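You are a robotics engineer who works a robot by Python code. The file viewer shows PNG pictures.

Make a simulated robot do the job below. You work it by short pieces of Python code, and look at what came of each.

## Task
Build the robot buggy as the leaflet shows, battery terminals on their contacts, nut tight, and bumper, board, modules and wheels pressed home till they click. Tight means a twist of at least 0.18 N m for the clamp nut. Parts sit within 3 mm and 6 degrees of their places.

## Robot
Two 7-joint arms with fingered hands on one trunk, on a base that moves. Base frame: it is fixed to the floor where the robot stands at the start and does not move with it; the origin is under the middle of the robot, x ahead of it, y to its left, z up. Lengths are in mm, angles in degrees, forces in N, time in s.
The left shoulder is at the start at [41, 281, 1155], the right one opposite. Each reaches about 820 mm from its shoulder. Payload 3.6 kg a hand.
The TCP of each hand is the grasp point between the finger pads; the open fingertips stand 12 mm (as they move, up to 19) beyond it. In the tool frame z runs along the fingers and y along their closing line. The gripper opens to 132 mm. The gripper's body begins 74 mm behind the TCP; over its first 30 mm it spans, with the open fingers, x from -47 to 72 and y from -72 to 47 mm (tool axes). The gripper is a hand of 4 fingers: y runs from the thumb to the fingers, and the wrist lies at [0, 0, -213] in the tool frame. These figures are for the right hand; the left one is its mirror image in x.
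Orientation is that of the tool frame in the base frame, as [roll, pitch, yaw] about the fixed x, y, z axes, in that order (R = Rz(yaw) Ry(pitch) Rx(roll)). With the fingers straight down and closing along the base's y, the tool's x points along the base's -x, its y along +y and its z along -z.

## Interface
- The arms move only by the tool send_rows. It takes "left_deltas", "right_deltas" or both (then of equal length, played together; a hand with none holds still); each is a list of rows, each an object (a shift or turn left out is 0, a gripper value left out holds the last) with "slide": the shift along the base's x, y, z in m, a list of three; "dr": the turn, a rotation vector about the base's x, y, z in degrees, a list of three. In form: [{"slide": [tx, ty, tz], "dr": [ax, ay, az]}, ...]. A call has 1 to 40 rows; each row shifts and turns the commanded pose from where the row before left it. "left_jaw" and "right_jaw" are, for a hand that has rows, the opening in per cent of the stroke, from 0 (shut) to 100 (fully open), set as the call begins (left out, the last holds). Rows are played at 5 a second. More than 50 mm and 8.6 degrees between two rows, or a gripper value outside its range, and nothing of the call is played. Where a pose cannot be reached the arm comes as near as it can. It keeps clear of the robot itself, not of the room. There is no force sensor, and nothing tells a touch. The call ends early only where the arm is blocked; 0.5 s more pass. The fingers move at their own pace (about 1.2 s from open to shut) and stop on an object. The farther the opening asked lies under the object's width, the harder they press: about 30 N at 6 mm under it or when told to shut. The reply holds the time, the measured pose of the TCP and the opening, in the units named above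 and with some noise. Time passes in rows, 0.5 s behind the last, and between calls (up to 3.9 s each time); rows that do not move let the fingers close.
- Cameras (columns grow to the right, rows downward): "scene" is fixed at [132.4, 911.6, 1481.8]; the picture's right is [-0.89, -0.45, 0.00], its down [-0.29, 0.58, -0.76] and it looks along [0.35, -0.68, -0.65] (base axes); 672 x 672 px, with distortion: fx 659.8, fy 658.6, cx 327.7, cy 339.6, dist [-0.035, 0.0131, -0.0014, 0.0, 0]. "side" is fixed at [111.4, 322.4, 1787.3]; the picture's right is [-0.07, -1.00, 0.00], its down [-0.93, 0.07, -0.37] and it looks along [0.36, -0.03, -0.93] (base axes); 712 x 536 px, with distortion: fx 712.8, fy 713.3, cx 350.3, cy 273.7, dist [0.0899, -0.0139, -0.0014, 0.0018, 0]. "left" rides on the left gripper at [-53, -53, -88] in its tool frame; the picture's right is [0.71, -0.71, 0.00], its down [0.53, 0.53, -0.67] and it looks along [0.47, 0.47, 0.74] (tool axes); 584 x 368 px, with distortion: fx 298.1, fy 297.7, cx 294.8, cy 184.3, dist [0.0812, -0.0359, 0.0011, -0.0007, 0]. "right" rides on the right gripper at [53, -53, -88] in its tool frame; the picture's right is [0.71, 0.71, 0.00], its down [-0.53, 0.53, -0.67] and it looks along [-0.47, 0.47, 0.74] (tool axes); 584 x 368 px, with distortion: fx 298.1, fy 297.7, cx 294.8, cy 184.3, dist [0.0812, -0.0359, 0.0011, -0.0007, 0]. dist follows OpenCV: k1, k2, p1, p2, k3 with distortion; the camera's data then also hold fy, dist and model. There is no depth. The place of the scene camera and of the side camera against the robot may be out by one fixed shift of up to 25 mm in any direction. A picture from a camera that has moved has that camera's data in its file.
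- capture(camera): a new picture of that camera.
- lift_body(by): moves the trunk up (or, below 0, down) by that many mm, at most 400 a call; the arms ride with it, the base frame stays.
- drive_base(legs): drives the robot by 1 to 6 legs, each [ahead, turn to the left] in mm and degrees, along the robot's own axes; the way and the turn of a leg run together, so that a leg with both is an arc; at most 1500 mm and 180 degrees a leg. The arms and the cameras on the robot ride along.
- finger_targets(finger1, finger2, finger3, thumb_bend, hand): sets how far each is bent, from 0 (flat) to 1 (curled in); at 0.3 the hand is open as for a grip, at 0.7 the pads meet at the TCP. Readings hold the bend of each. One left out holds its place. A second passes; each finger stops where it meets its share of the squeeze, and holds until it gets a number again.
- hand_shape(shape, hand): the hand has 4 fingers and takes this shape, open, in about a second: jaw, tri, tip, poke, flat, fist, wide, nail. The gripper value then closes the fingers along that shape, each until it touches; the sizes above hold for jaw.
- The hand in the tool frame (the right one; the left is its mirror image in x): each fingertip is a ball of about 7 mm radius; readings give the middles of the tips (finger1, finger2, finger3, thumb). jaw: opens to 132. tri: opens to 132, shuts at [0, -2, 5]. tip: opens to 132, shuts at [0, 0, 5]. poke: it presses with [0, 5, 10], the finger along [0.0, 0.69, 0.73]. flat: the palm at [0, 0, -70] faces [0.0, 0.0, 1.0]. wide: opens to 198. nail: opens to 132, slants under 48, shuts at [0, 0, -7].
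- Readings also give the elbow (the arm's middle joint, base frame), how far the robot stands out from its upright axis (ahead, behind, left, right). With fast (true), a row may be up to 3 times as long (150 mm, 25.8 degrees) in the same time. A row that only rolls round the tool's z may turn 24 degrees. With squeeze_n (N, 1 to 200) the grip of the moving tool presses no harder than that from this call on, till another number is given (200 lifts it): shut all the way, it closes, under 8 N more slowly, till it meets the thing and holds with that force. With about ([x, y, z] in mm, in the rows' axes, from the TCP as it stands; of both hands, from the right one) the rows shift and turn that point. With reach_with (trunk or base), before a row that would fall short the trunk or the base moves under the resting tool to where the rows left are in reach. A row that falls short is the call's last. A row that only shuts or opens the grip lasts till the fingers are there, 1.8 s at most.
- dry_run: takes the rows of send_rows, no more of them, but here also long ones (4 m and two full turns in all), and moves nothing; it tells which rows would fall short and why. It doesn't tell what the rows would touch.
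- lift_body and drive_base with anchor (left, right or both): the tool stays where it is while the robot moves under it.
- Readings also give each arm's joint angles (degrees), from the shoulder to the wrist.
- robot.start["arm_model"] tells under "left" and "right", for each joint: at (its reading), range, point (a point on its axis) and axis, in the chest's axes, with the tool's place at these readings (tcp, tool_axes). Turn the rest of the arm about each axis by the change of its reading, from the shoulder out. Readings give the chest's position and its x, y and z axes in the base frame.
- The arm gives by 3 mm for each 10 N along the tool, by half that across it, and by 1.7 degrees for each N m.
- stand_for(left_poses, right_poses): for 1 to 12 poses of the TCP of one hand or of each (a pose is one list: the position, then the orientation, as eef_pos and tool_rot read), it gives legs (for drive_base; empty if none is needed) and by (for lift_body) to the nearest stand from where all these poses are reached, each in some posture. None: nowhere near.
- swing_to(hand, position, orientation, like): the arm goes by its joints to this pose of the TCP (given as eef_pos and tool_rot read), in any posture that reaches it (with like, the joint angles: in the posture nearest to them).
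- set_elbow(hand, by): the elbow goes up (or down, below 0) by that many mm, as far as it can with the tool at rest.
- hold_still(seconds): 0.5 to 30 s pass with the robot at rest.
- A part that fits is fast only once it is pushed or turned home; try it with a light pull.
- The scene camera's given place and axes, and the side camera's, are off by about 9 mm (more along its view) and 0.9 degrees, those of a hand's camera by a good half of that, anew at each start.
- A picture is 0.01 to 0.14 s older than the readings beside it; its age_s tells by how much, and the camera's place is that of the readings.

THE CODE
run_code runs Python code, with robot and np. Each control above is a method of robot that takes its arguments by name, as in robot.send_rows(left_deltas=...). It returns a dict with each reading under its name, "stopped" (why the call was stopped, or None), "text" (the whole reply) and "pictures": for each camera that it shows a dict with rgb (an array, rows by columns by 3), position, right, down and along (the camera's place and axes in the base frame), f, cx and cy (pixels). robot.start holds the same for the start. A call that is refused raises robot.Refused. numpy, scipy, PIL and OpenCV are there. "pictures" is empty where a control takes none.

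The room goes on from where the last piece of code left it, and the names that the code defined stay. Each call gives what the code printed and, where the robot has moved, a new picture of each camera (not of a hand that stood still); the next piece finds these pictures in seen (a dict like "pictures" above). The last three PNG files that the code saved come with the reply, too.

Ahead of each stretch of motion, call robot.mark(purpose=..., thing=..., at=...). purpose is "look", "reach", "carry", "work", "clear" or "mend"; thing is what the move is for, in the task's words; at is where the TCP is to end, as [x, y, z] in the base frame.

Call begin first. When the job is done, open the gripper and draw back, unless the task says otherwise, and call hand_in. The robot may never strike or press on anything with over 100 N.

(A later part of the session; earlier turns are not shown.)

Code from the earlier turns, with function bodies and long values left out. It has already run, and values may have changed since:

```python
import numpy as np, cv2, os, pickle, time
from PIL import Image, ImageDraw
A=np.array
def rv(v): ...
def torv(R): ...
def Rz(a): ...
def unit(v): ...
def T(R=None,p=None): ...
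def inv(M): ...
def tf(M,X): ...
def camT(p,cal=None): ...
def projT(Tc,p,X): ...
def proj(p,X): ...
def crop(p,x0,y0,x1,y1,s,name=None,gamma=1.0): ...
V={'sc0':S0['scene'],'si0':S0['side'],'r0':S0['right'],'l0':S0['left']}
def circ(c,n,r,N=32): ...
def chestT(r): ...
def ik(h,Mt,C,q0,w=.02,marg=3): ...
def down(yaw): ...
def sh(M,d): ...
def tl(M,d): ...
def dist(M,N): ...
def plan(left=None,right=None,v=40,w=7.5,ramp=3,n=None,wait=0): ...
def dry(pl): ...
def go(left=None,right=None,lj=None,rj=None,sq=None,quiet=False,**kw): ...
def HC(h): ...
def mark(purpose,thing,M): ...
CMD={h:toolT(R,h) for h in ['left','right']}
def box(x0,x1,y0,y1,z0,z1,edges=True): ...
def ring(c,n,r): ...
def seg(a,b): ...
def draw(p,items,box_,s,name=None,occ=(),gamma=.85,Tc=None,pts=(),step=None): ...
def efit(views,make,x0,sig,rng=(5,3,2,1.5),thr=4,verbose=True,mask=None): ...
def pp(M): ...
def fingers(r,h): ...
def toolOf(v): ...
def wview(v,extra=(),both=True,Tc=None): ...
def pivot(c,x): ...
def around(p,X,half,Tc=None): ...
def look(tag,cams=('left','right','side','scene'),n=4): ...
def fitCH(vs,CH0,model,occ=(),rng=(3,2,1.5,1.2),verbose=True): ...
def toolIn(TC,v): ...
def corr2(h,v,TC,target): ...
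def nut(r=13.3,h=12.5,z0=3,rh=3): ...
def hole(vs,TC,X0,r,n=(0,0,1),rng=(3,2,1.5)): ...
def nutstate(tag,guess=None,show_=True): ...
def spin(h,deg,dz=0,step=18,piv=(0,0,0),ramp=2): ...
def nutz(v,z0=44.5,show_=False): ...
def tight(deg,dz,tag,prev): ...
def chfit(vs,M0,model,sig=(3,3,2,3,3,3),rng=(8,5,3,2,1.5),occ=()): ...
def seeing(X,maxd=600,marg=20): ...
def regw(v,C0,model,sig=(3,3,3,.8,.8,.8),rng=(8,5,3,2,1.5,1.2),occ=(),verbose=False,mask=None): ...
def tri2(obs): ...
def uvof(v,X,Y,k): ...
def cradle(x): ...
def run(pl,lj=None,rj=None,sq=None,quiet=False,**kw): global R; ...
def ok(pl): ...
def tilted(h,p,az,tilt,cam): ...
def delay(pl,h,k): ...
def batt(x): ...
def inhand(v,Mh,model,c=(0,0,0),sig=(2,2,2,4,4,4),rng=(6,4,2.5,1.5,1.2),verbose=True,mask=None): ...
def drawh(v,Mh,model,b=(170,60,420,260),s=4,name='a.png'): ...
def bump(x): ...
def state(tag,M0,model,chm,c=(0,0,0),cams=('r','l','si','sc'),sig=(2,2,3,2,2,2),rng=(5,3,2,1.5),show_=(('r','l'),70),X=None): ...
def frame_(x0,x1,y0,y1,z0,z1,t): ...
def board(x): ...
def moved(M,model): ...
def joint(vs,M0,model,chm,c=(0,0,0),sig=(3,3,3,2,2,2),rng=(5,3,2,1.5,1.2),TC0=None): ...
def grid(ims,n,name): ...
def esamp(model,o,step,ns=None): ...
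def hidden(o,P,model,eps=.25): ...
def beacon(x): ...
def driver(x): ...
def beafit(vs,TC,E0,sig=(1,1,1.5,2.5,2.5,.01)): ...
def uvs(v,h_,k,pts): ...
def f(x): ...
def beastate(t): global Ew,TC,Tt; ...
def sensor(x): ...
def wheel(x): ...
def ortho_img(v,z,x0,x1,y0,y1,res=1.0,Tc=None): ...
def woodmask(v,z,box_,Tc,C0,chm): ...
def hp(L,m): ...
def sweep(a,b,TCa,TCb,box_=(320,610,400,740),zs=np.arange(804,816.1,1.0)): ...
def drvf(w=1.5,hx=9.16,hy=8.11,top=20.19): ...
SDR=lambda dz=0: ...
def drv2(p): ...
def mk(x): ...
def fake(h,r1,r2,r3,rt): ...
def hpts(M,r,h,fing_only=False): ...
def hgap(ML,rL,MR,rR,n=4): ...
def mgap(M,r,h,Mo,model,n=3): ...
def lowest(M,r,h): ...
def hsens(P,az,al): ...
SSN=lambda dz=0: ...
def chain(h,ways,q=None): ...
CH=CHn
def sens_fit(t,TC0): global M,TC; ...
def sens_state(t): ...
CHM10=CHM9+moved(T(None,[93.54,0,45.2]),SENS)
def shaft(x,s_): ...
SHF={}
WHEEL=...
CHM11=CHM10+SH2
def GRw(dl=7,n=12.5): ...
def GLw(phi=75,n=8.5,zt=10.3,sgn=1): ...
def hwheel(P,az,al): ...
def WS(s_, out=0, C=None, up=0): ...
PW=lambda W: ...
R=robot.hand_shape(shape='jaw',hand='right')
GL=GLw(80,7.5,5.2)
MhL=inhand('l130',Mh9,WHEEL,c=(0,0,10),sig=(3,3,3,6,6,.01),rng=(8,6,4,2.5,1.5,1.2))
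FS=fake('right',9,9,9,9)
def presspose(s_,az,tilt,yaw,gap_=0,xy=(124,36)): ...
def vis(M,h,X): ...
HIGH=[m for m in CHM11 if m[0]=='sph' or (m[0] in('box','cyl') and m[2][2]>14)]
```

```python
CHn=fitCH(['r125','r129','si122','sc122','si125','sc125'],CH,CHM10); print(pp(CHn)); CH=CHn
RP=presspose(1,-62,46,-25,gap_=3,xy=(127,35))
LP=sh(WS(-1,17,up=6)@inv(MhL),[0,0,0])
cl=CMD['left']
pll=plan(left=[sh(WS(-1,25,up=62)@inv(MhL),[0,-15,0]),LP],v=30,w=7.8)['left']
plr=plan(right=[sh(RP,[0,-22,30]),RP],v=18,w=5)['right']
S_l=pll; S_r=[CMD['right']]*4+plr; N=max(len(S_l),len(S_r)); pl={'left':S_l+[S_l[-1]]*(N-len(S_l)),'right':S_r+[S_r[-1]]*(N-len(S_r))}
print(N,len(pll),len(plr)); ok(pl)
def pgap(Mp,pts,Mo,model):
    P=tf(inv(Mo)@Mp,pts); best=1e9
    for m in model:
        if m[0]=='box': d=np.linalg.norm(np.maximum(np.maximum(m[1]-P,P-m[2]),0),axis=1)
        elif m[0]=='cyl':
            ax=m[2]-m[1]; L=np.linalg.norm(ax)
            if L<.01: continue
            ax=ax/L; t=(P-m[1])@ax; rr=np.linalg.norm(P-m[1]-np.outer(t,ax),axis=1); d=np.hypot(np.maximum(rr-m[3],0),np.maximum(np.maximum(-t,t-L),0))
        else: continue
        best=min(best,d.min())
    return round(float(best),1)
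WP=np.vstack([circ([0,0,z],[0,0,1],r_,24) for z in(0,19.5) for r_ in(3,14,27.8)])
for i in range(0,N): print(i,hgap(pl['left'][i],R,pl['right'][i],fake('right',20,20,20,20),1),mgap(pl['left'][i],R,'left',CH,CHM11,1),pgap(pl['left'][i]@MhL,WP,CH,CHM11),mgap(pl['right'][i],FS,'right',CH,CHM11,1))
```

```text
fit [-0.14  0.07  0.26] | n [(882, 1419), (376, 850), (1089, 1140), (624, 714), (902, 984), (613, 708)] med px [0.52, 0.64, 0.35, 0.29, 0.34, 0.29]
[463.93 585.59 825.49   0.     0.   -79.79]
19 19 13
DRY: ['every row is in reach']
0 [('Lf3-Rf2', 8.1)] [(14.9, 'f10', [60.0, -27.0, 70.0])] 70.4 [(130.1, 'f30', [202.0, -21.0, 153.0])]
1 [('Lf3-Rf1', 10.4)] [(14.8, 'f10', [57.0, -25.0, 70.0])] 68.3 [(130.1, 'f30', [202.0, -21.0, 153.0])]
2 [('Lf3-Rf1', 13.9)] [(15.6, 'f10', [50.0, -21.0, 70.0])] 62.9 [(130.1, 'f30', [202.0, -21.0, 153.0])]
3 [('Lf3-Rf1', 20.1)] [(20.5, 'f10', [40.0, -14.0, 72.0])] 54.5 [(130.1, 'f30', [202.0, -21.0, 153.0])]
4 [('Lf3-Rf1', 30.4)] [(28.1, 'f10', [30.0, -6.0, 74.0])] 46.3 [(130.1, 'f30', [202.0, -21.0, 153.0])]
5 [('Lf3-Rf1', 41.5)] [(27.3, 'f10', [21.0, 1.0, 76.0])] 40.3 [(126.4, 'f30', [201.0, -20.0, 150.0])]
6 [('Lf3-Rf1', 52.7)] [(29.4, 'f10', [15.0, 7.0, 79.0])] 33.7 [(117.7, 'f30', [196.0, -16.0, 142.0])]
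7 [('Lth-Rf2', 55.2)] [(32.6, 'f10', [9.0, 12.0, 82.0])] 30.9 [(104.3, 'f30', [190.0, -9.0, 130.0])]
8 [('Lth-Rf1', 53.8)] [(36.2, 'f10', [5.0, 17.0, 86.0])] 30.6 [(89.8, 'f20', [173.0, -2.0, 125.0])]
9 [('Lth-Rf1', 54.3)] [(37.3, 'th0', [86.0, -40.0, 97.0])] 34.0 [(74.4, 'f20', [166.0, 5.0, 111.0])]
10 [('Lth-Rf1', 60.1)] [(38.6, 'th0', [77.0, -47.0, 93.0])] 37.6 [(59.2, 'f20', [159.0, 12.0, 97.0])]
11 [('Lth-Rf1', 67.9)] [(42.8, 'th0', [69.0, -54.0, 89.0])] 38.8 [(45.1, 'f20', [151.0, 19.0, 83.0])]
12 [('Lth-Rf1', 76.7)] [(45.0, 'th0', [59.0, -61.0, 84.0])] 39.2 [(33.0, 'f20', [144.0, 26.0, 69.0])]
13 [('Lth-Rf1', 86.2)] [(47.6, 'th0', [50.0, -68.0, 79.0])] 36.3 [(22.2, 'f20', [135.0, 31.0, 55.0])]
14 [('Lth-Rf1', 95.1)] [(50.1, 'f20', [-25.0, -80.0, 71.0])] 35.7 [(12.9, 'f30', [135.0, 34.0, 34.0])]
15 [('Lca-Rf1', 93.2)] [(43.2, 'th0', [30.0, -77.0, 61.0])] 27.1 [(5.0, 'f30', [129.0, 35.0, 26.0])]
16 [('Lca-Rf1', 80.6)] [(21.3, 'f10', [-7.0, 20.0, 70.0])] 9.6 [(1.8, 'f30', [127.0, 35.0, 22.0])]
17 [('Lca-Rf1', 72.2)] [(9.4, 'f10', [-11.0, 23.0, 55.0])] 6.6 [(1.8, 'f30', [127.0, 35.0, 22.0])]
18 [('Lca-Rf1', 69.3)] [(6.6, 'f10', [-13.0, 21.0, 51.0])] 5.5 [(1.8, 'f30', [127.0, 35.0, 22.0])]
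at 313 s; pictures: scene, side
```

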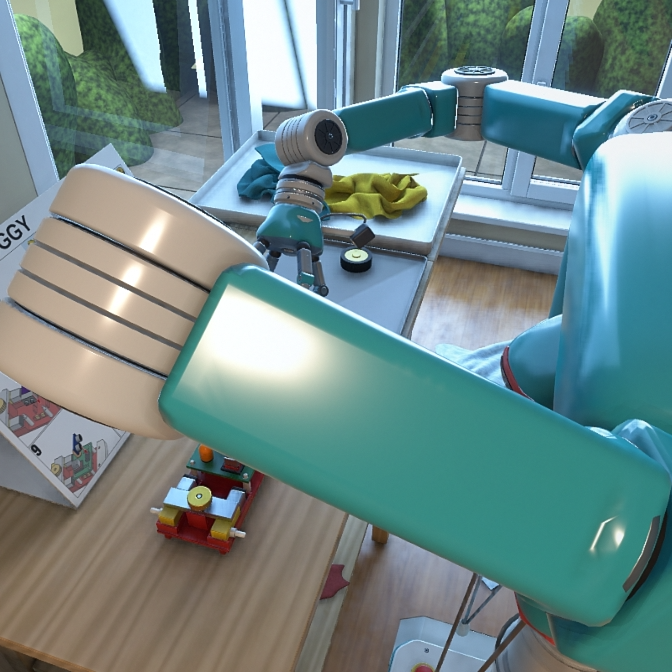

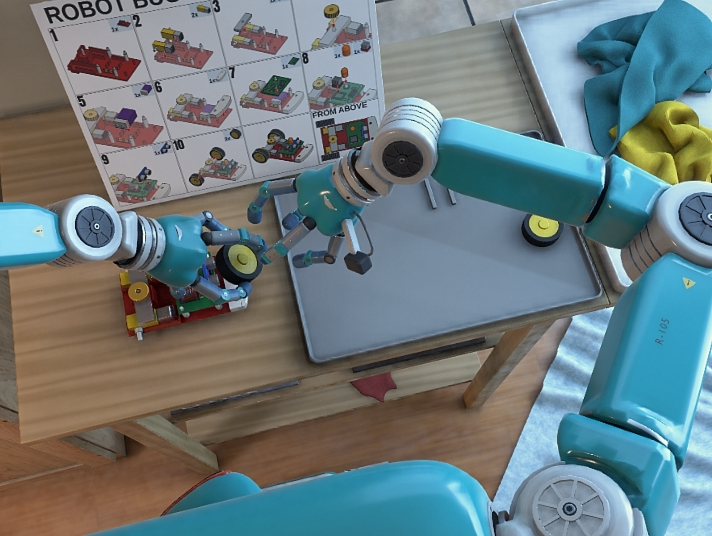

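```python
RP=presspose(1,-62,46,-25,gap_=6,xy=(127,35))
LP=WS(-1,17.5,up=7)@inv(MhL)
pll=plan(left=[sh(WS(-1,27,up=62)@inv(MhL),[0,-12,0]),LP],v=27,w=7.8)['left']
cr=CMD['right']
plr=plan(right=[sh(tl(cr,[0,0,-12]),[10,0,-8]),sh(RP,[0,-25,30]),RP],v=14,w=4)['right']
S_l=pll; S_r=plr; N=max(len(S_l),len(S_r)); pl={'left':S_l+[S_l[-1]]*(N-len(S_l)),'right':S_r+[S_r[-1]]*(N-len(S_r))}
g=[hgap(pl['left'][i],R,pl['right'][i],FS if i>1 else fake('right',25,25,25,25),1)[0][1] for i in range(N)]; print(N,len(pll),len(plr),g)
t=dry(pl); assert 'every row' in t and min(g)>4
mark('carry','wheel',LP)
run(pl,rj=0)
look(131)
WHF=WHEEL+[ring([0,0,0],[0,0,1],3.25)]
MhL=inhand('l131',MhL,WHF,c=(0,0,10),sig=(3,3,3,6,6,.01),rng=(8,6,4,2.5,1.5,1.2)); print(inv(MhL)[:3,3],torv(inv(MhL)[:3,:3]@GL[:3,:3].T))
Mg=toolOf('l131')@MhL
TC={v:regw(v,CH,CHM11,occ=[(Mg,WHEEL)]) for v in('l131','r131')}
Mw=toolIn(TC,'l131')@MhL; print('wheel rel seat (u,Y,n)',pp(inv(WS(-1))@Mw)); print('R tips',tf(inv(CH)@toolIn(TC,'r131'),A(R['right_fingertips'])))
draw(V['l131'],[(Mw,WHF),(CH,CHM11)],(100,40,420,300),3.6,'a.png',Tc=TC['l131'],gamma=.7)
```

```text
19 19 17 [9.3, 11.8, 24.4, 35.2, 44.0, 53.3, 58.2, 59.2, 60.6, 63.1, 67.6, 75.2, 84.3, 92.5, 100.8, 95.7, 82.3, 74.3, 71.4]
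left pos [391.5 586.  844.8] err [-0.6   1.3  -0.98] [0.09 0.04 0.12] open 88.8 fingers q [ 130.   14. -146.  117.  -95.   13.   30.]
   tips [[-98.2, -0.1, -11.8], [-0.1, 34.7, 5.7], [37.8, -0.2, 4.8], [0.2, -29.3, 4.5]] bend [0.0, 0.53, 0.51, 0.55]
right pos [518.  466.3 858. ] err [ 2.54  0.8  -1.51] [-0.38 -0.07  0.22] open 0.0 jaw q [ 65.  29. -64.  66. 114. -66. -22.]
   tips [[6.1, 0.1, 7.5], [0.1, 5.0, 6.2], [-6.0, -0.1, 5.4], [-0.3, -5.1, 5.4]] bend [0.7, 0.7, 0.7, 0.7]
t 317.0 stopped None chest z 1148.0
fit [-0.14  0.04  0.08  0.06 -0.63  0.  ] | n [(550, 568)] med px [0.2]
[ 2.6  -2.78  7.04] [ 0.42  0.51 -0.01]
wheel rel seat (u,Y,n) [ 6.33  0.28 17.72  0.02 -1.57 -0.19]
R tips [[118.84  26.05  27.38]
 [118.59  33.89  26.94]
 [124.43  35.39  21.7 ]
 [125.75  28.01  22.82]]
at 317 s; pictures: scene, right, left, side, a.png
```

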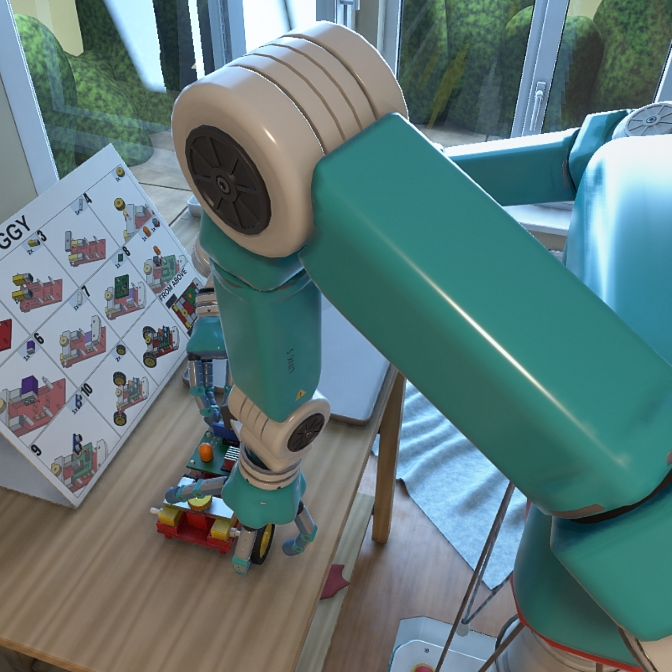

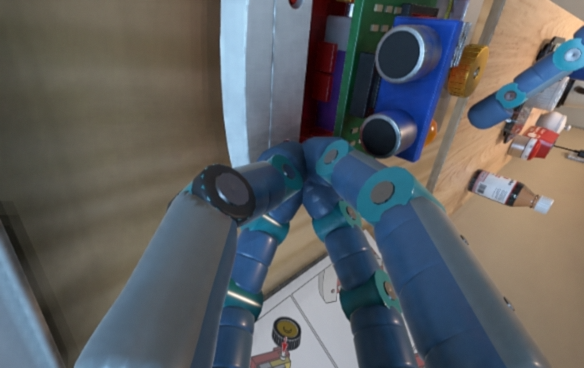

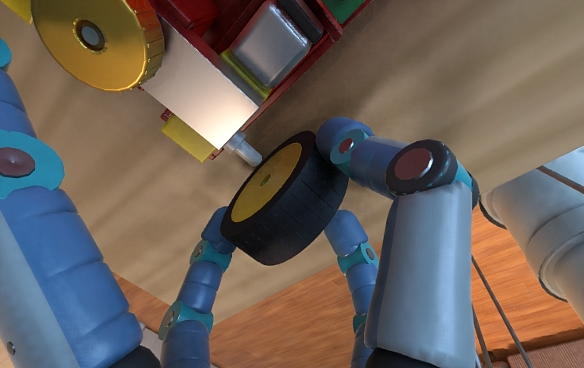

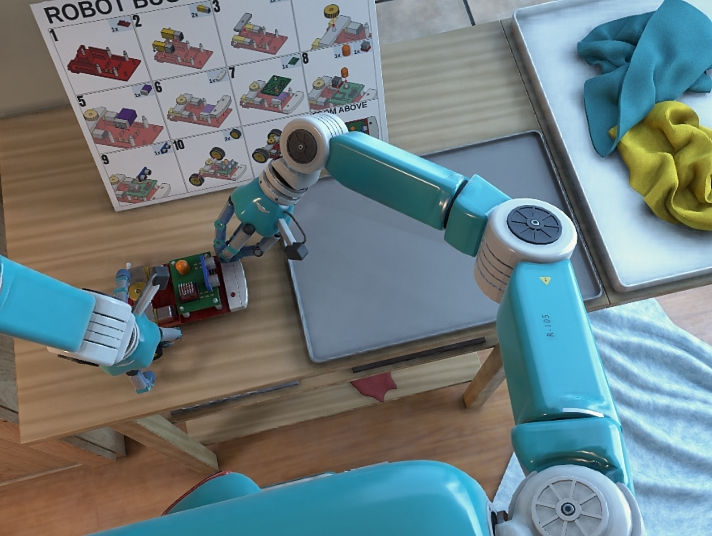

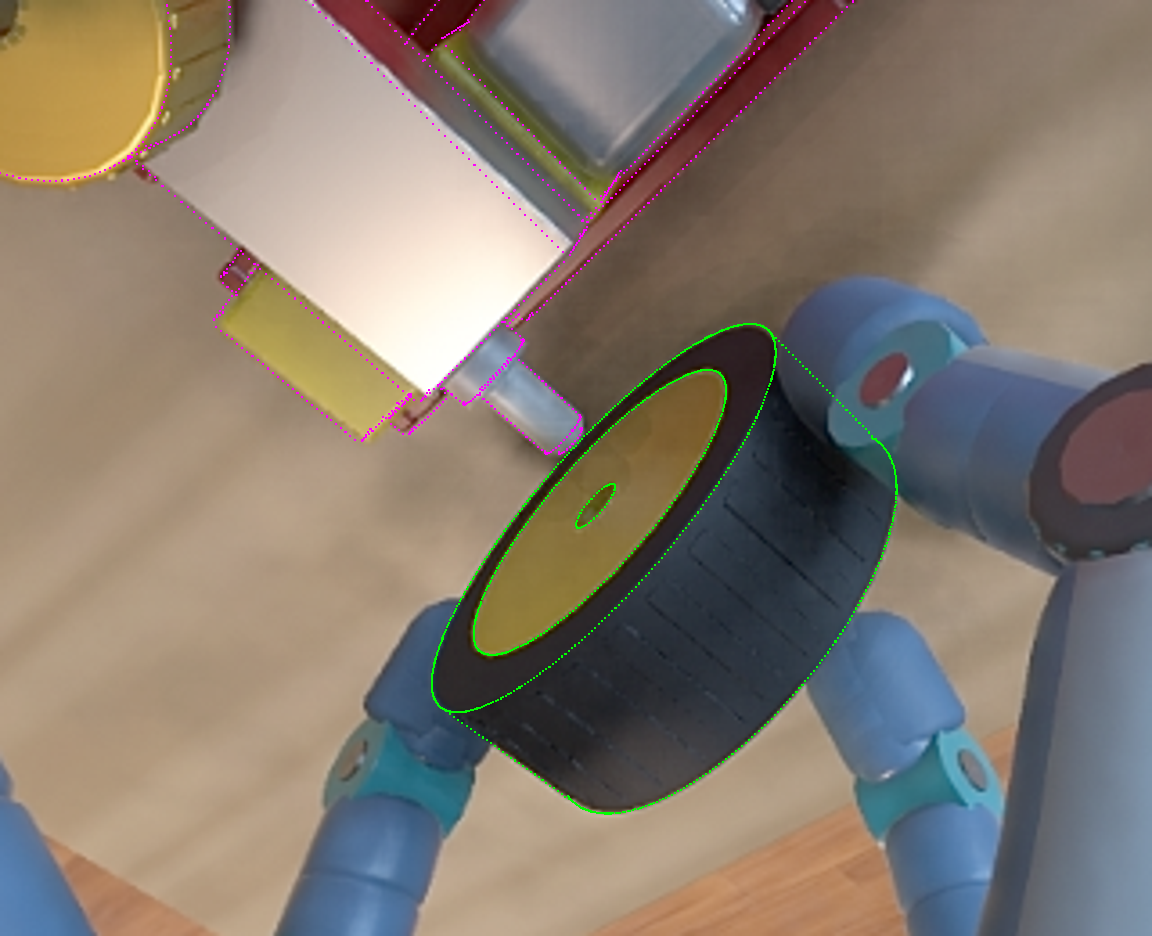

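```python
BAR=T(Rz(2.5),[0,0,0])
CHB=[m for m in CHM10 if not(m[0]=='box' and abs(m[1][1]+41)<.01 and abs(m[1][0]+11)<.01)]
def barm(a,dx=0,dy=0,top=30):
    P=tf(T(Rz(a),[dx,dy,0]),[[-11,-41,0],[11,-41,0],[11,41,0],[-11,41,0]]); m=[box(-9,9,-40.5,40.5,22,top-.1,False)]
    for i in range(4):
        m+= [seg(P[i]+[0,0,top],P[(i+1)%4]+[0,0,top]),seg(P[i]+[0,0,22.1],P[i]+[0,0,top])]
    return m
vs=['l102','l103','l91','l131']
TCs={v:regw(v,CH,CHB+barm(0)[:1],sig=(3,3,3,1.5,1.5,1.5),occ=[(Mg,WHEEL)] if v=='l131' else ()) for v in vs}
x=efit([wview(v,[(CH,CHB)],Tc=TCs[v]) for v in vs],lambda x:(CH,barm(*x)),[2.5,0,0,30],[3,1,1,1]); BARM=barm(*x)
CHM10=CHB+BARM
TCs={v:regw(v,CH,CHM10,sig=(3,3,3,1.5,1.5,1.5),occ=[(Mg,WHEEL)] if v=='l131' else ()) for v in vs}
x=efit([wview(v,[(CH,CHM10)]+([(toolIn(TCs,'l131')@MhL,WHEEL)] if v=='l131' else []),Tc=TCs[v]) for v in vs+['l131']*2],lambda x:(CH,shaft(x,-1)),[-14.4,10.5,57.7,46,3,5,0,0],[1,1,1,1,.3,.3,1.5,1],rng=(3,2,1.5,1.2))
SHF[-1]=x; TCs['r106']=regw('r106',CH,CHM10)
ims=[]
for v in vs[1:]+['r106']:
    X=tf(CH,[-14.4,-50,11]); h=int(16*298/np.linalg.norm(TCs[v][:3,3]-X))
    ims.append(draw(V[v],[(CH,shaft(x,-1),0),(CH,CHM10,0)],around(V[v],X,h,TCs[v]),230/h,Tc=TCs[v],gamma=.7))
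grid(ims,4,'a.png')
Mw=toolIn(TCs,'l131')@MhL; print('wheel in chassis',pp(inv(CH)@Mw)[:3],(inv(CH)@Mw)[:3,2])
```

```text
fit [ 2.02 -0.    0.16 29.77] | n [(80, 95), (74, 74), (84, 94), (116, 116)] med px [0.24, 0.2, 0.29, 0.1]
fit [-14.28  11.15  58.22  46.72   3.04   5.03   1.27   0.72] | n [(108, 118), (83, 91), (102, 118), (93, 101), (93, 101), (93, 101)] med px [0.33, 0.37, 0.2, 0.18, 0.18, 0.18]
wheel in chassis [-14.71 -64.13  17.17] [ 0.   -1.   -0.02]
at 317 s; pictures: a.png
```

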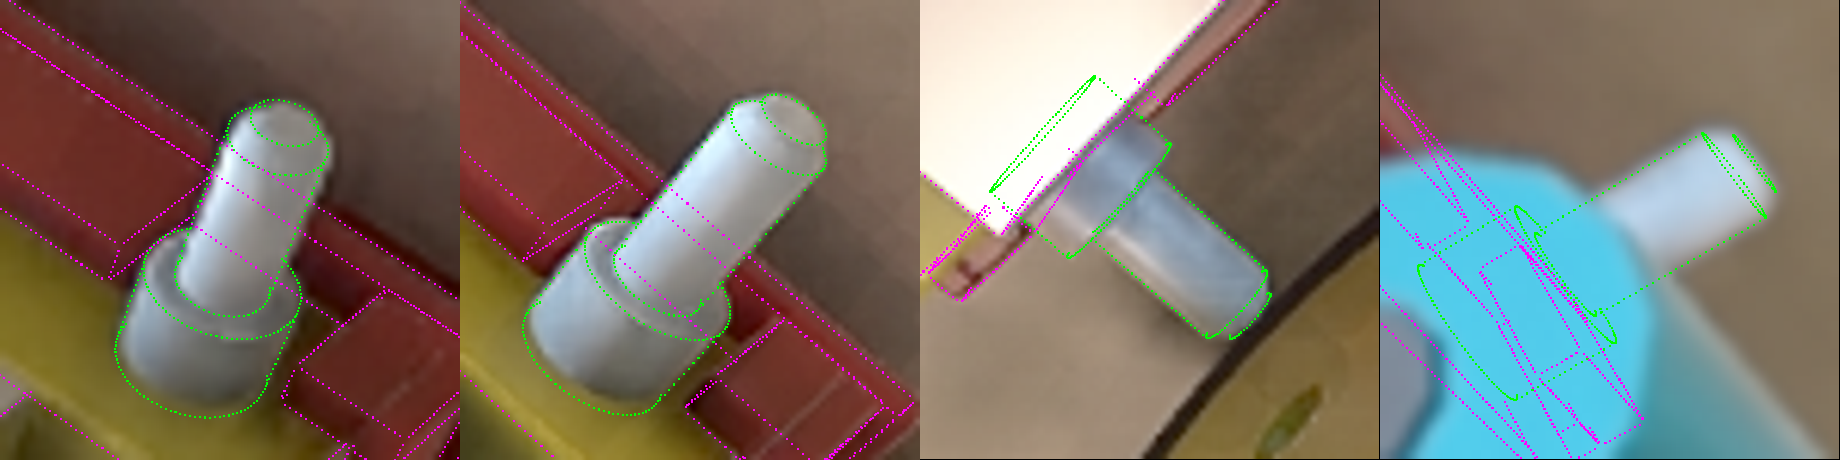

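```python
SHN=shaft([-14.28,11.1,58.2,46.7,3.03,5.03,.6,.2],-1); SHFAR=shaft([-14.3,11.1,58.2,46.7,3.03,5.03,0,0],1)
CHM11=CHM10+SHN+SHFAR
def WSc(s_,out=0,X=-14.28,z=11.1,y0=46.7):
    n=A([0,s_,0.]); u_=A([0,0,1.]); return T(np.stack([u_,np.cross(n,u_),n],1),[X,s_*(y0+out),z])
c=sh(CMD['right'],CH[:3,:3]@A([.8,.5,-5.0]))
mark('work','buggy',c)
go(right=c,v=2,ramp=1)
def wstate(t,s_,C0,extra=(),show_=True,b=(100,40,420,300)):
    """chassis and held wheel in the left tool frame"""
    global MhL,ChL
    v='l%d'%t; p=V[v]
    MhL=inhand(v,MhL,WHF,c=(0,0,10),sig=(2,2,2,4,4,.01),rng=(5,3,2,1.5,1.2),verbose=False)
    Tc=HC('left'); occ=[(np.eye(4),fingers(p['R'],'left')),(MhL,WHEEL)]+list(extra)
    C=inv(toolOf(v))@C0; pv=[-5,s_*35,20]
    x=efit([(p,Tc,occ)],lambda x:(C@pivot(pv,x),CHM11),np.zeros(6),[3,3,3,3,3,3],rng=(10,7,5,3,2,1.5,1.2),verbose=True)
    ChL=C@pivot(pv,x); Cw=toolOf(v)@ChL
    print('chassis vs CH',pp(inv(CH)@Cw)); rel=inv(ChL@WSc(s_))@MhL
    print('wheel rel seat (u,Y,n)',rel[:3,3],'axis',np.degrees(rel[:2,2]),'| wheel bottom z',tf(toolOf(v)@MhL,[0,0,10])[2]-27.82,'| tool in wheel',inv(MhL)[:3,3])
    if show_: draw(p,[(MhL,WHF),(ChL,CHM11)],b,3.6,'a.png',Tc=Tc,gamma=.7)
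    return Cw
look(132)
def tipped(s_,ang,foot=35,fx=-22):
    a=A([97,0,-14.]); d=unit(A([fx,s_*foot,-14.])-a); return CH@pivot(a,np.r_[0,0,0,d*ang*s_])
print(tf(inv(CH)@tipped(1,3),[[-14.3,-58,11],[124,35,12]]))
Cw=wstate(132,-1,tipped(1,2.5))
```

```text
right pos [516.7 465.7 854.8] err [0.61 0.9  0.29] [-0.33 -0.19  0.06] open 0.0 jaw q [ 65.  29. -64.  66. 114. -66. -22.]
   tips [[6.1, 0.1, 7.5], [0.1, 5.0, 6.2], [-6.0, -0.1, 5.4], [-0.3, -5.1, 5.4]] bend [0.7, 0.7, 0.71, 0.7]
t 318.0 stopped None chest z 1148.1
[[-13.9  -56.63  15.52]
 [124.37  36.25   9.81]]
fit [-1.31 -1.76 -2.59  1.63 -1.08 -0.22] | n [(759, 927)] med px [0.28]
chassis vs CH [-0.65 -0.68 -0.25 -0.77 -0.38 -0.2 ]
wheel rel seat (u,Y,n) [ 6.29  0.39 17.62] axis [-1.37 -0.26] | wheel bottom z 815.4724087514765 | tool in wheel [ 2.6  -2.78  7.04]
at 318 s; pictures: scene, right, side, a.png
```

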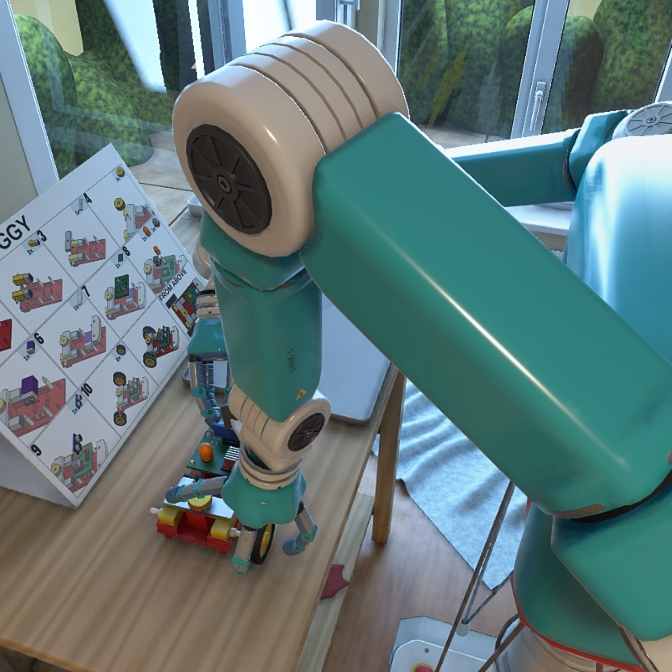

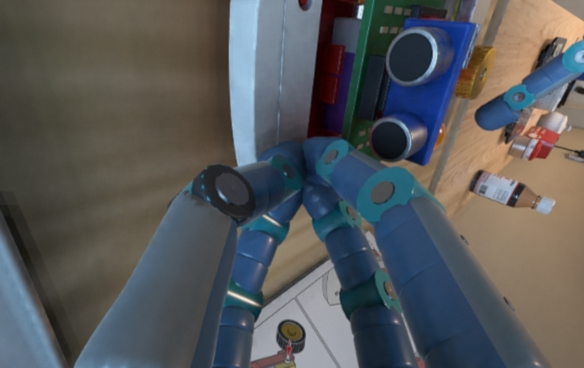

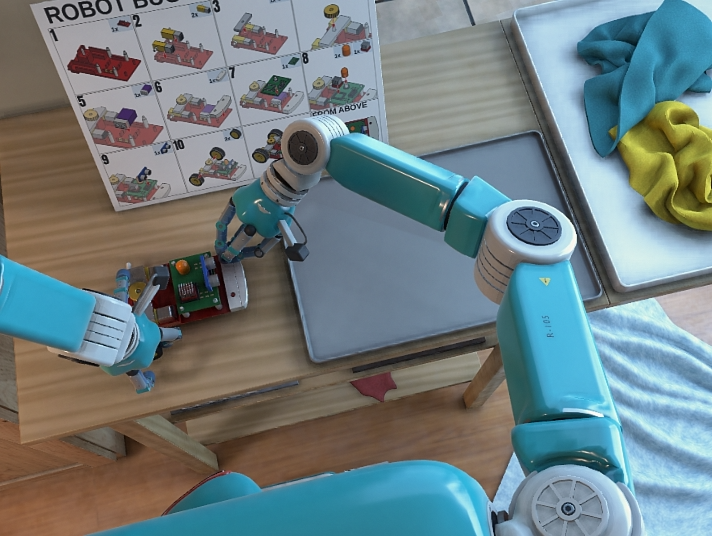

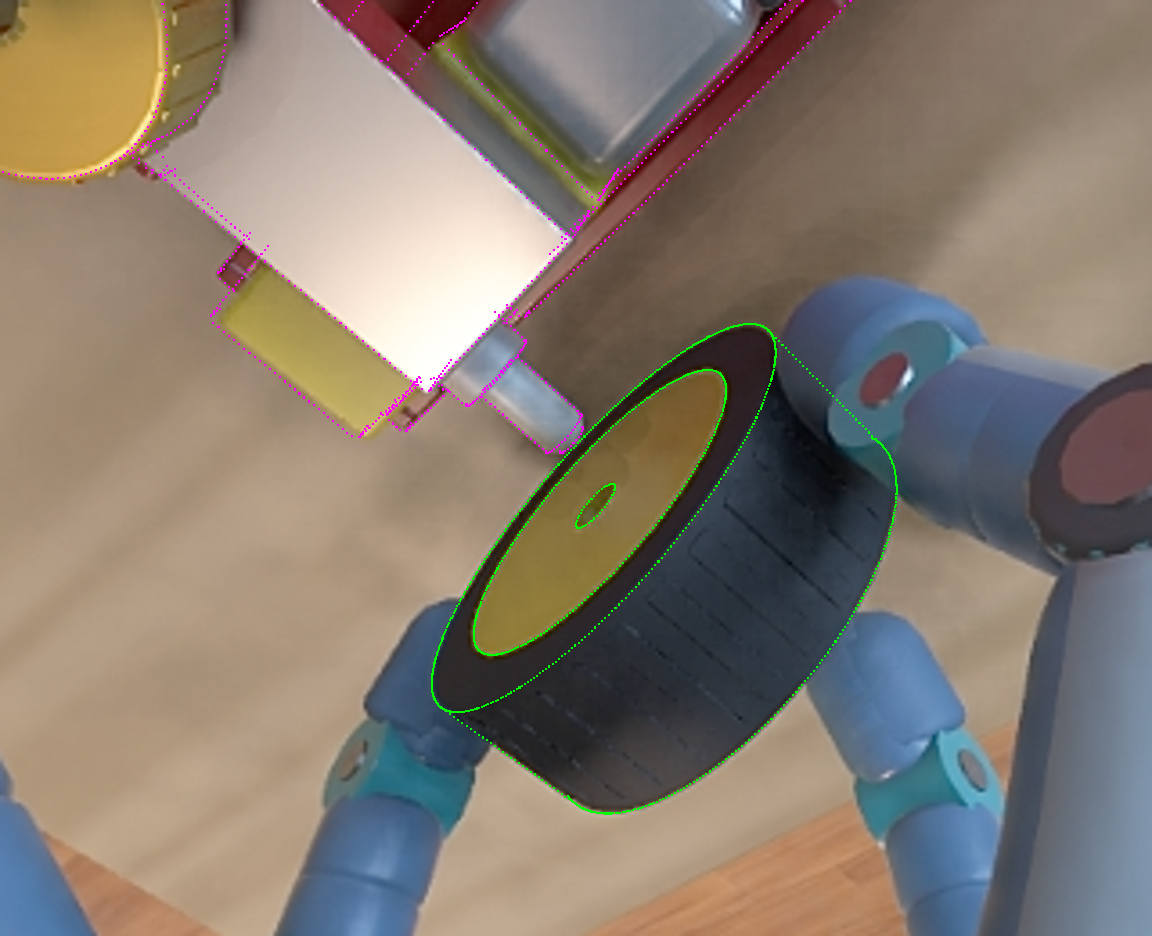

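```python
for v in('r131','r132'):
    TCr={v:regw(v,CH,CHM11)}
    print(v,tf(inv(CH)@toolIn(TCr,v),A(V[v]['R']['right_fingertips'])).round(1).tolist(),pp(inv(CH)@toolIn(TCr,v)),pp(inv(CH)@V[v]['cmd']['right'])[:3])
draw(V['r132'],[(CH,CHM11)],(200,0,500,230),4,'a.png',Tc=TCr['r132'],gamma=.7)
```

```text
r131 [[118.9, 26.1, 27.5], [118.6, 33.9, 27.0], [124.5, 35.4, 21.8], [125.8, 28.0, 22.9]] [ 126.13   32.23   29.02  147.31  -35.4  -114.07] [127.32  29.42  34.02]
r132 [[119.6, 25.8, 24.1], [119.3, 33.6, 23.6], [125.2, 35.1, 18.4], [126.5, 27.7, 19.5]] [ 126.88   31.95   25.62  147.3   -35.43 -113.95] [128.12  29.92  29.02]
at 318 s; pictures: a.png
```

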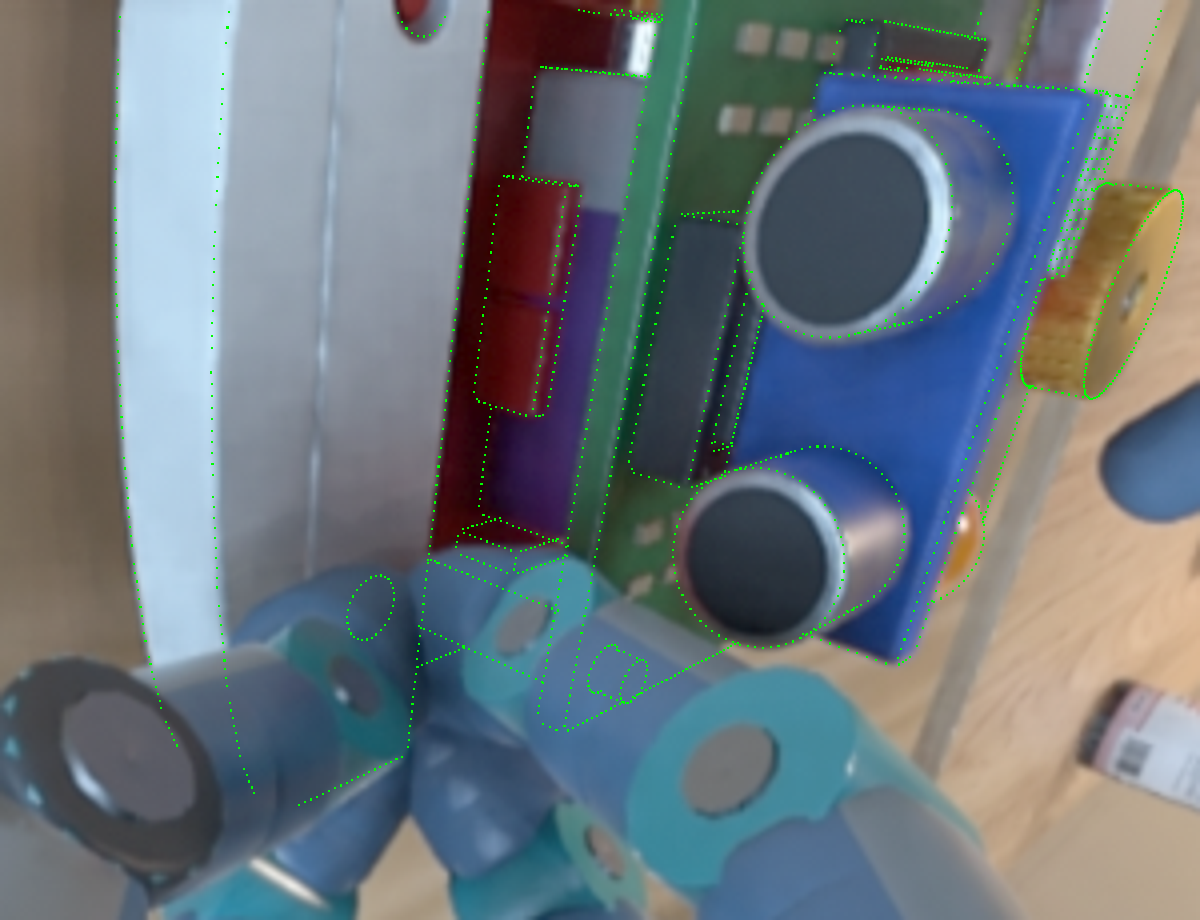

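```python
cands=[]
for v,p in V.items():
    if p['cam'] in('left','right') and 'R' in p:
        o=tf(inv(CH),camT(p)[:3,3]); 
        for X in([97,0,-10],[97,-35,-10],[-22,-35,-10],[115,0,-10]):
            q=(tf(CH,X)-camT(p)[:3,3])@camT(p)[:3,:3]; uv=proj(p,tf(CH,X))[0]
            if q[2]>0 and 0<uv[0]<584 and 0<uv[1]<368 and np.hypot(q[0],q[1])<1.3*q[2]:
                d=o-X; el=np.degrees(np.arctan2(d[2],np.hypot(d[0],d[1]))); cands.append((round(el),v,X,round(np.linalg.norm(d)),uv.round(0).tolist()))
for c_ in sorted(cands)[:25]: print(c_)
```

```text
(16, 'r3', [-22, -35, -10], 676, [19.0, 336.0])
(16, 'r36', [97, -35, -10], 344, [450.0, 361.0])
(16, 'r37', [97, -35, -10], 345, [450.0, 362.0])
(17, 'r25', [97, 0, -10], 481, [434.0, 352.0])
(17, 'r35', [-22, -35, -10], 458, [408.0, 360.0])
(17, 'r36', [97, 0, -10], 332, [410.0, 361.0])
(17, 'r37', [97, 0, -10], 332, [410.0, 361.0])
(17, 'r37', [115, 0, -10], 316, [415.0, 354.0])
(18, 'r25', [97, -35, -10], 469, [460.0, 345.0])
(18, 'r25', [115, 0, -10], 466, [426.0, 349.0])
(18, 'r36', [115, 0, -10], 316, [415.0, 353.0])
(19, 'r3', [97, -35, -10], 563, [31.0, 308.0])
(19, 'r3', [97, 0, -10], 566, [1.0, 298.0])
(19, 'r3', [115, 0, -10], 549, [3.0, 293.0])
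(20, 'r38', [97, -35, -10], 346, [438.0, 331.0])
(20, 'r74', [97, 0, -10], 279, [547.0, 312.0])
(20, 'r75', [97, 0, -10], 278, [548.0, 311.0])
(21, 'r38', [97, 0, -10], 334, [400.0, 330.0])
(21, 'r74', [115, 0, -10], 266, [522.0, 309.0])
(21, 'r75', [115, 0, -10], 266, [522.0, 309.0])
(22, 'l39', [-22, -35, -10], 241, [296.0, 275.0])
(22, 'l44', [-22, -35, -10], 242, [296.0, 274.0])
(22, 'l46', [-22, -35, -10], 241, [296.0, 275.0])
(22, 'l48', [-22, -35, -10], 241, [296.0, 275.0])
(22, 'l49', [-22, -35, -10], 241, [295.0, 275.0])
at 318 s; pictures: none, as the robot has not moved
```

```python
seenv=[];ims=[]
for el,v,X,d,uv in sorted(cands):
    if v in seenv or d>400: continue
    if any(np.linalg.norm(camT(V[v])[:3,3]-camT(V[w])[:3,3])<25 for w in seenv): continue
    seenv.append(v)
    if len(seenv)>=6: break
print(seenv)
for v in seenv:
    p=V[v]; uv=proj(p,tf(CH,[[-35,-50,-14],[-35,50,-14],[135,50,-14],[135,-50,-14],[50,0,25]])); lo=np.clip(uv.min(0)-8,0,None).astype(int); hi=np.minimum(uv.max(0)+8,[584,368]).astype(int)
    s_=min(620/(hi[0]-lo[0]),480/(hi[1]-lo[1])); im=Image.new('RGB',(620,480)); im.paste(crop(p,lo[0],lo[1],hi[0],hi[1],s_,gamma=.55),(0,0)); ims.append(im)
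grid(ims,3,'a.png')
```

```text
['r36', 'r74', 'l39', 'r35', 'r21', 'r11']
at 318 s; pictures: a.png
```

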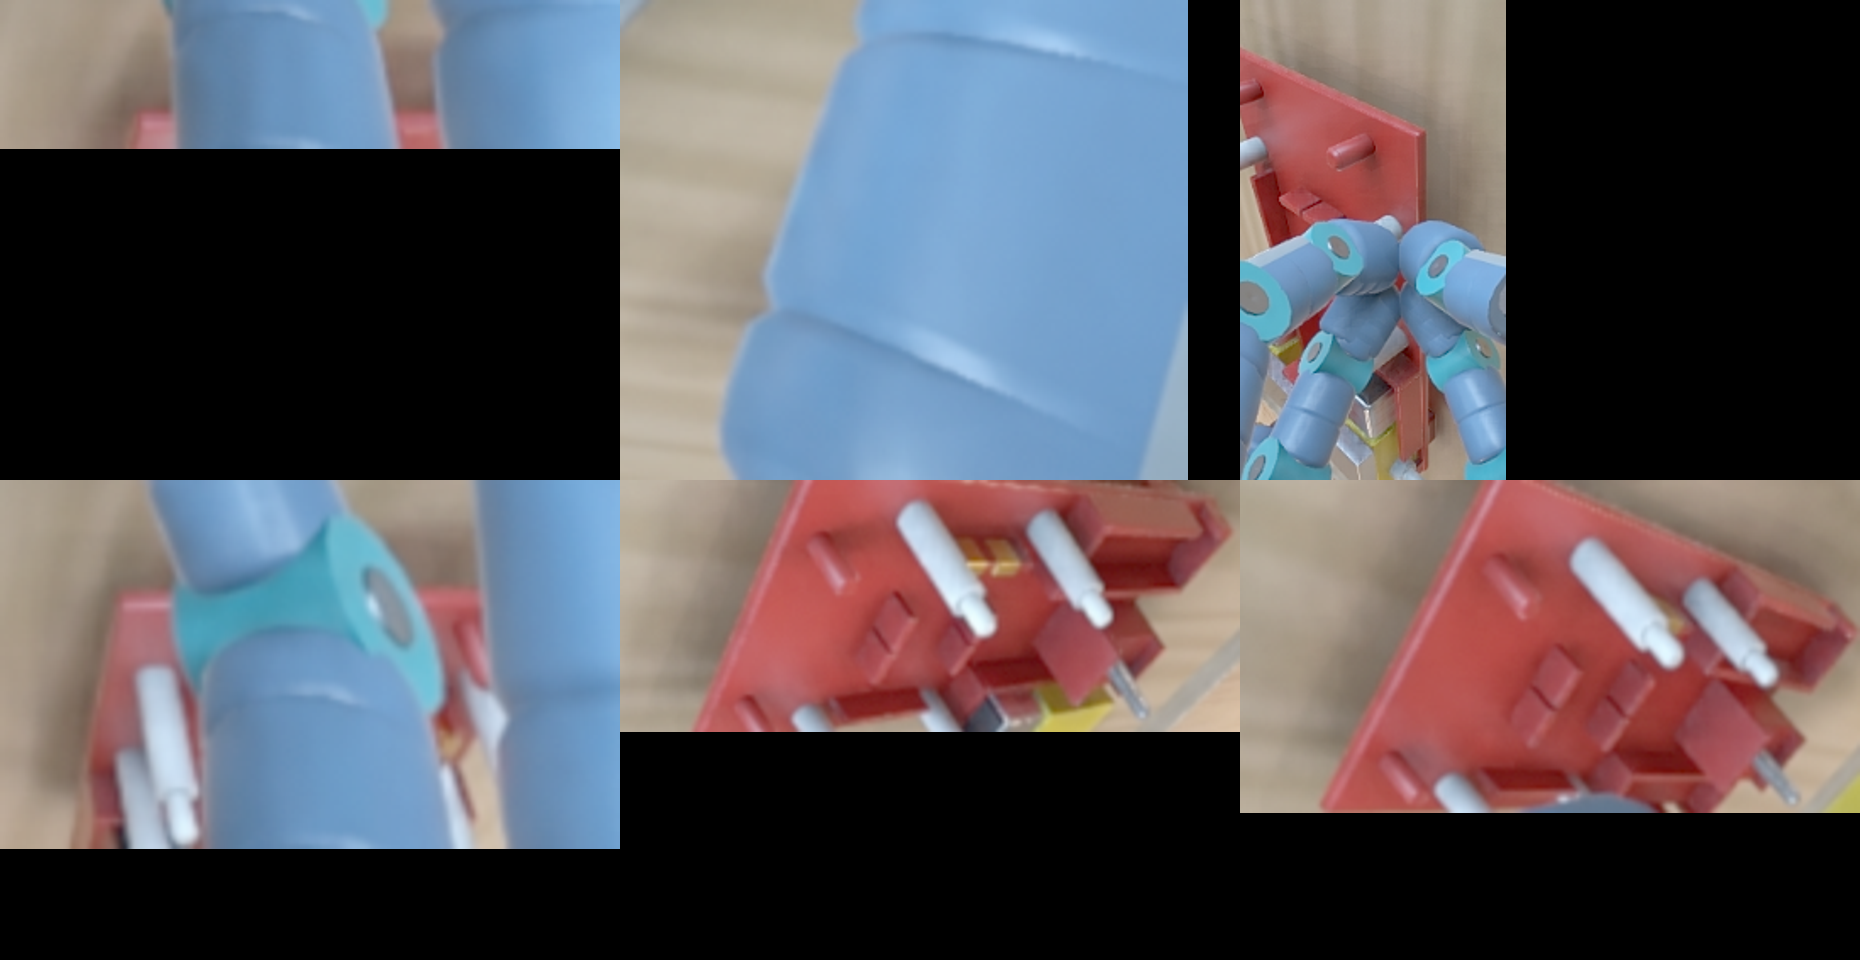

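```python
go(right=sh(CMD['right'],[0,0,-1.5]),n=2)
look(133)
Cw=wstate(133,-1,tipped(1,1.0))
TCr={'r133':regw('r133',CH,CHM11,sig=(3,3,3,2,2,2))}; print(pp(inv(CH)@toolIn(TCr,'r133')),pp(inv(CH)@CMD['right'])[:3])
```

```text
right pos [518.1 466.8 853.9] err [2.01 2.   0.89] [-0.33 -0.19  0.06] open 0.0 jaw q [ 65.  28. -64.  66. 113. -66. -22.]
   tips [[6.1, 0.1, 7.5], [0.1, 5.0, 6.2], [-6.0, -0.1, 5.4], [-0.3, -5.1, 5.4]] bend [0.69, 0.7, 0.7, 0.7]
t 318.9 stopped None chest z 1148.0
fit [-0.69  0.35  1.67 -1.75 -0.03 -0.21] | n [(827, 1007)] med px [0.27]
chassis vs CH [-0.48 -0.05  1.1  -2.71  0.24 -0.21]
wheel rel seat (u,Y,n) [ 2.49  0.69 18.85] axis [-3.29 -0.29] | wheel bottom z 815.4057294451079 | tool in wheel [ 2.59 -2.78  7.04]
[ 126.4    30.39   25.79  146.9   -33.16 -113.96] [128.12  29.92  27.52]
at 319 s; pictures: scene, side, a.png
```

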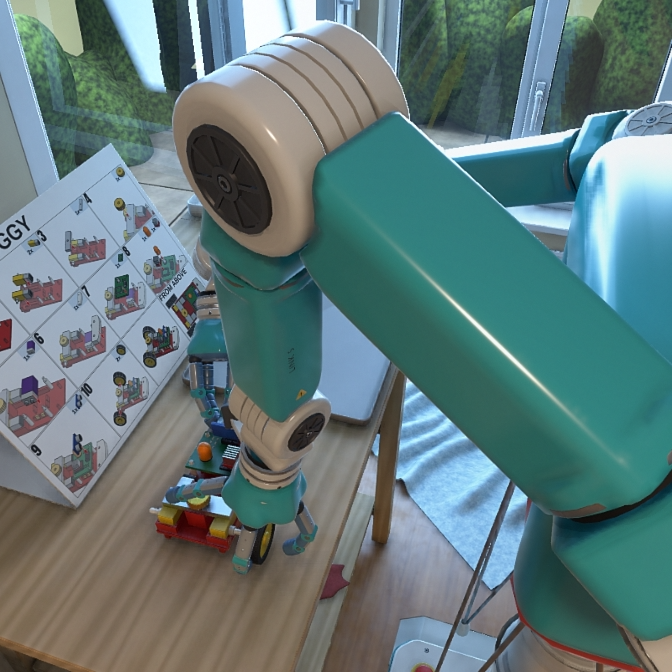

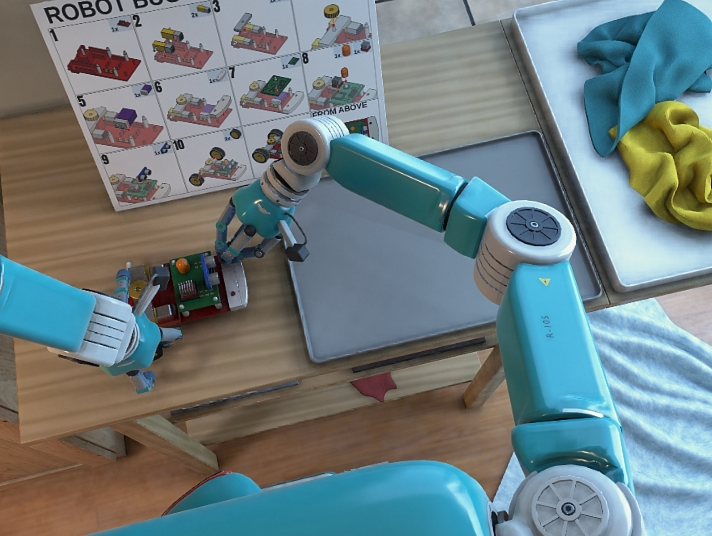

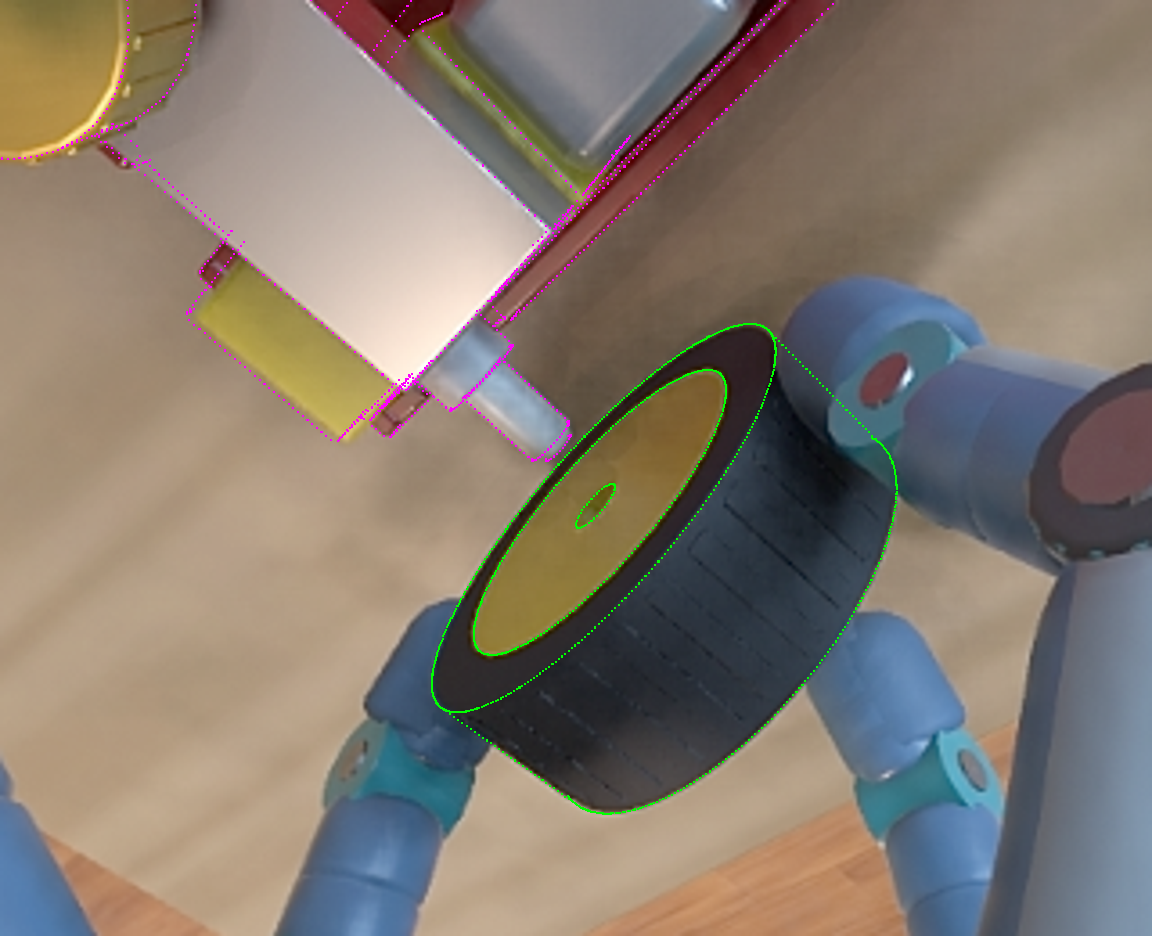

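```python
Cp=Cw@inv(CH)@tipped(1,.9)
want=Cp@WSc(-1,13.8)@inv(MhL)
c=want@inv(toolOf('l133'))@CMD['left']; print(dist(c,CMD['left']))
mark('carry','wheel',c)
go(left=c,right=sh(CMD['right'],[0,0,-.7]),n=3,quiet=True)
look(134)
Cw=wstate(134,-1,Cp)
```

```text
(np.float64(5.689325933449775), np.float64(4.177275556651419))
fit [ 0.91  1.89  0.24  0.24  0.05 -0.48] | n [(880, 1052)] med px [0.33]
chassis vs CH [ 0.78  2.13  1.76 -3.34  0.52 -0.7 ]
wheel rel seat (u,Y,n) [-0.29  1.23 14.53] axis [ 0.31 -0.62] | wheel bottom z 814.5655481534168 | tool in wheel [ 2.59 -2.77  7.08]
at 320 s; pictures: scene, left, side, a.png
```

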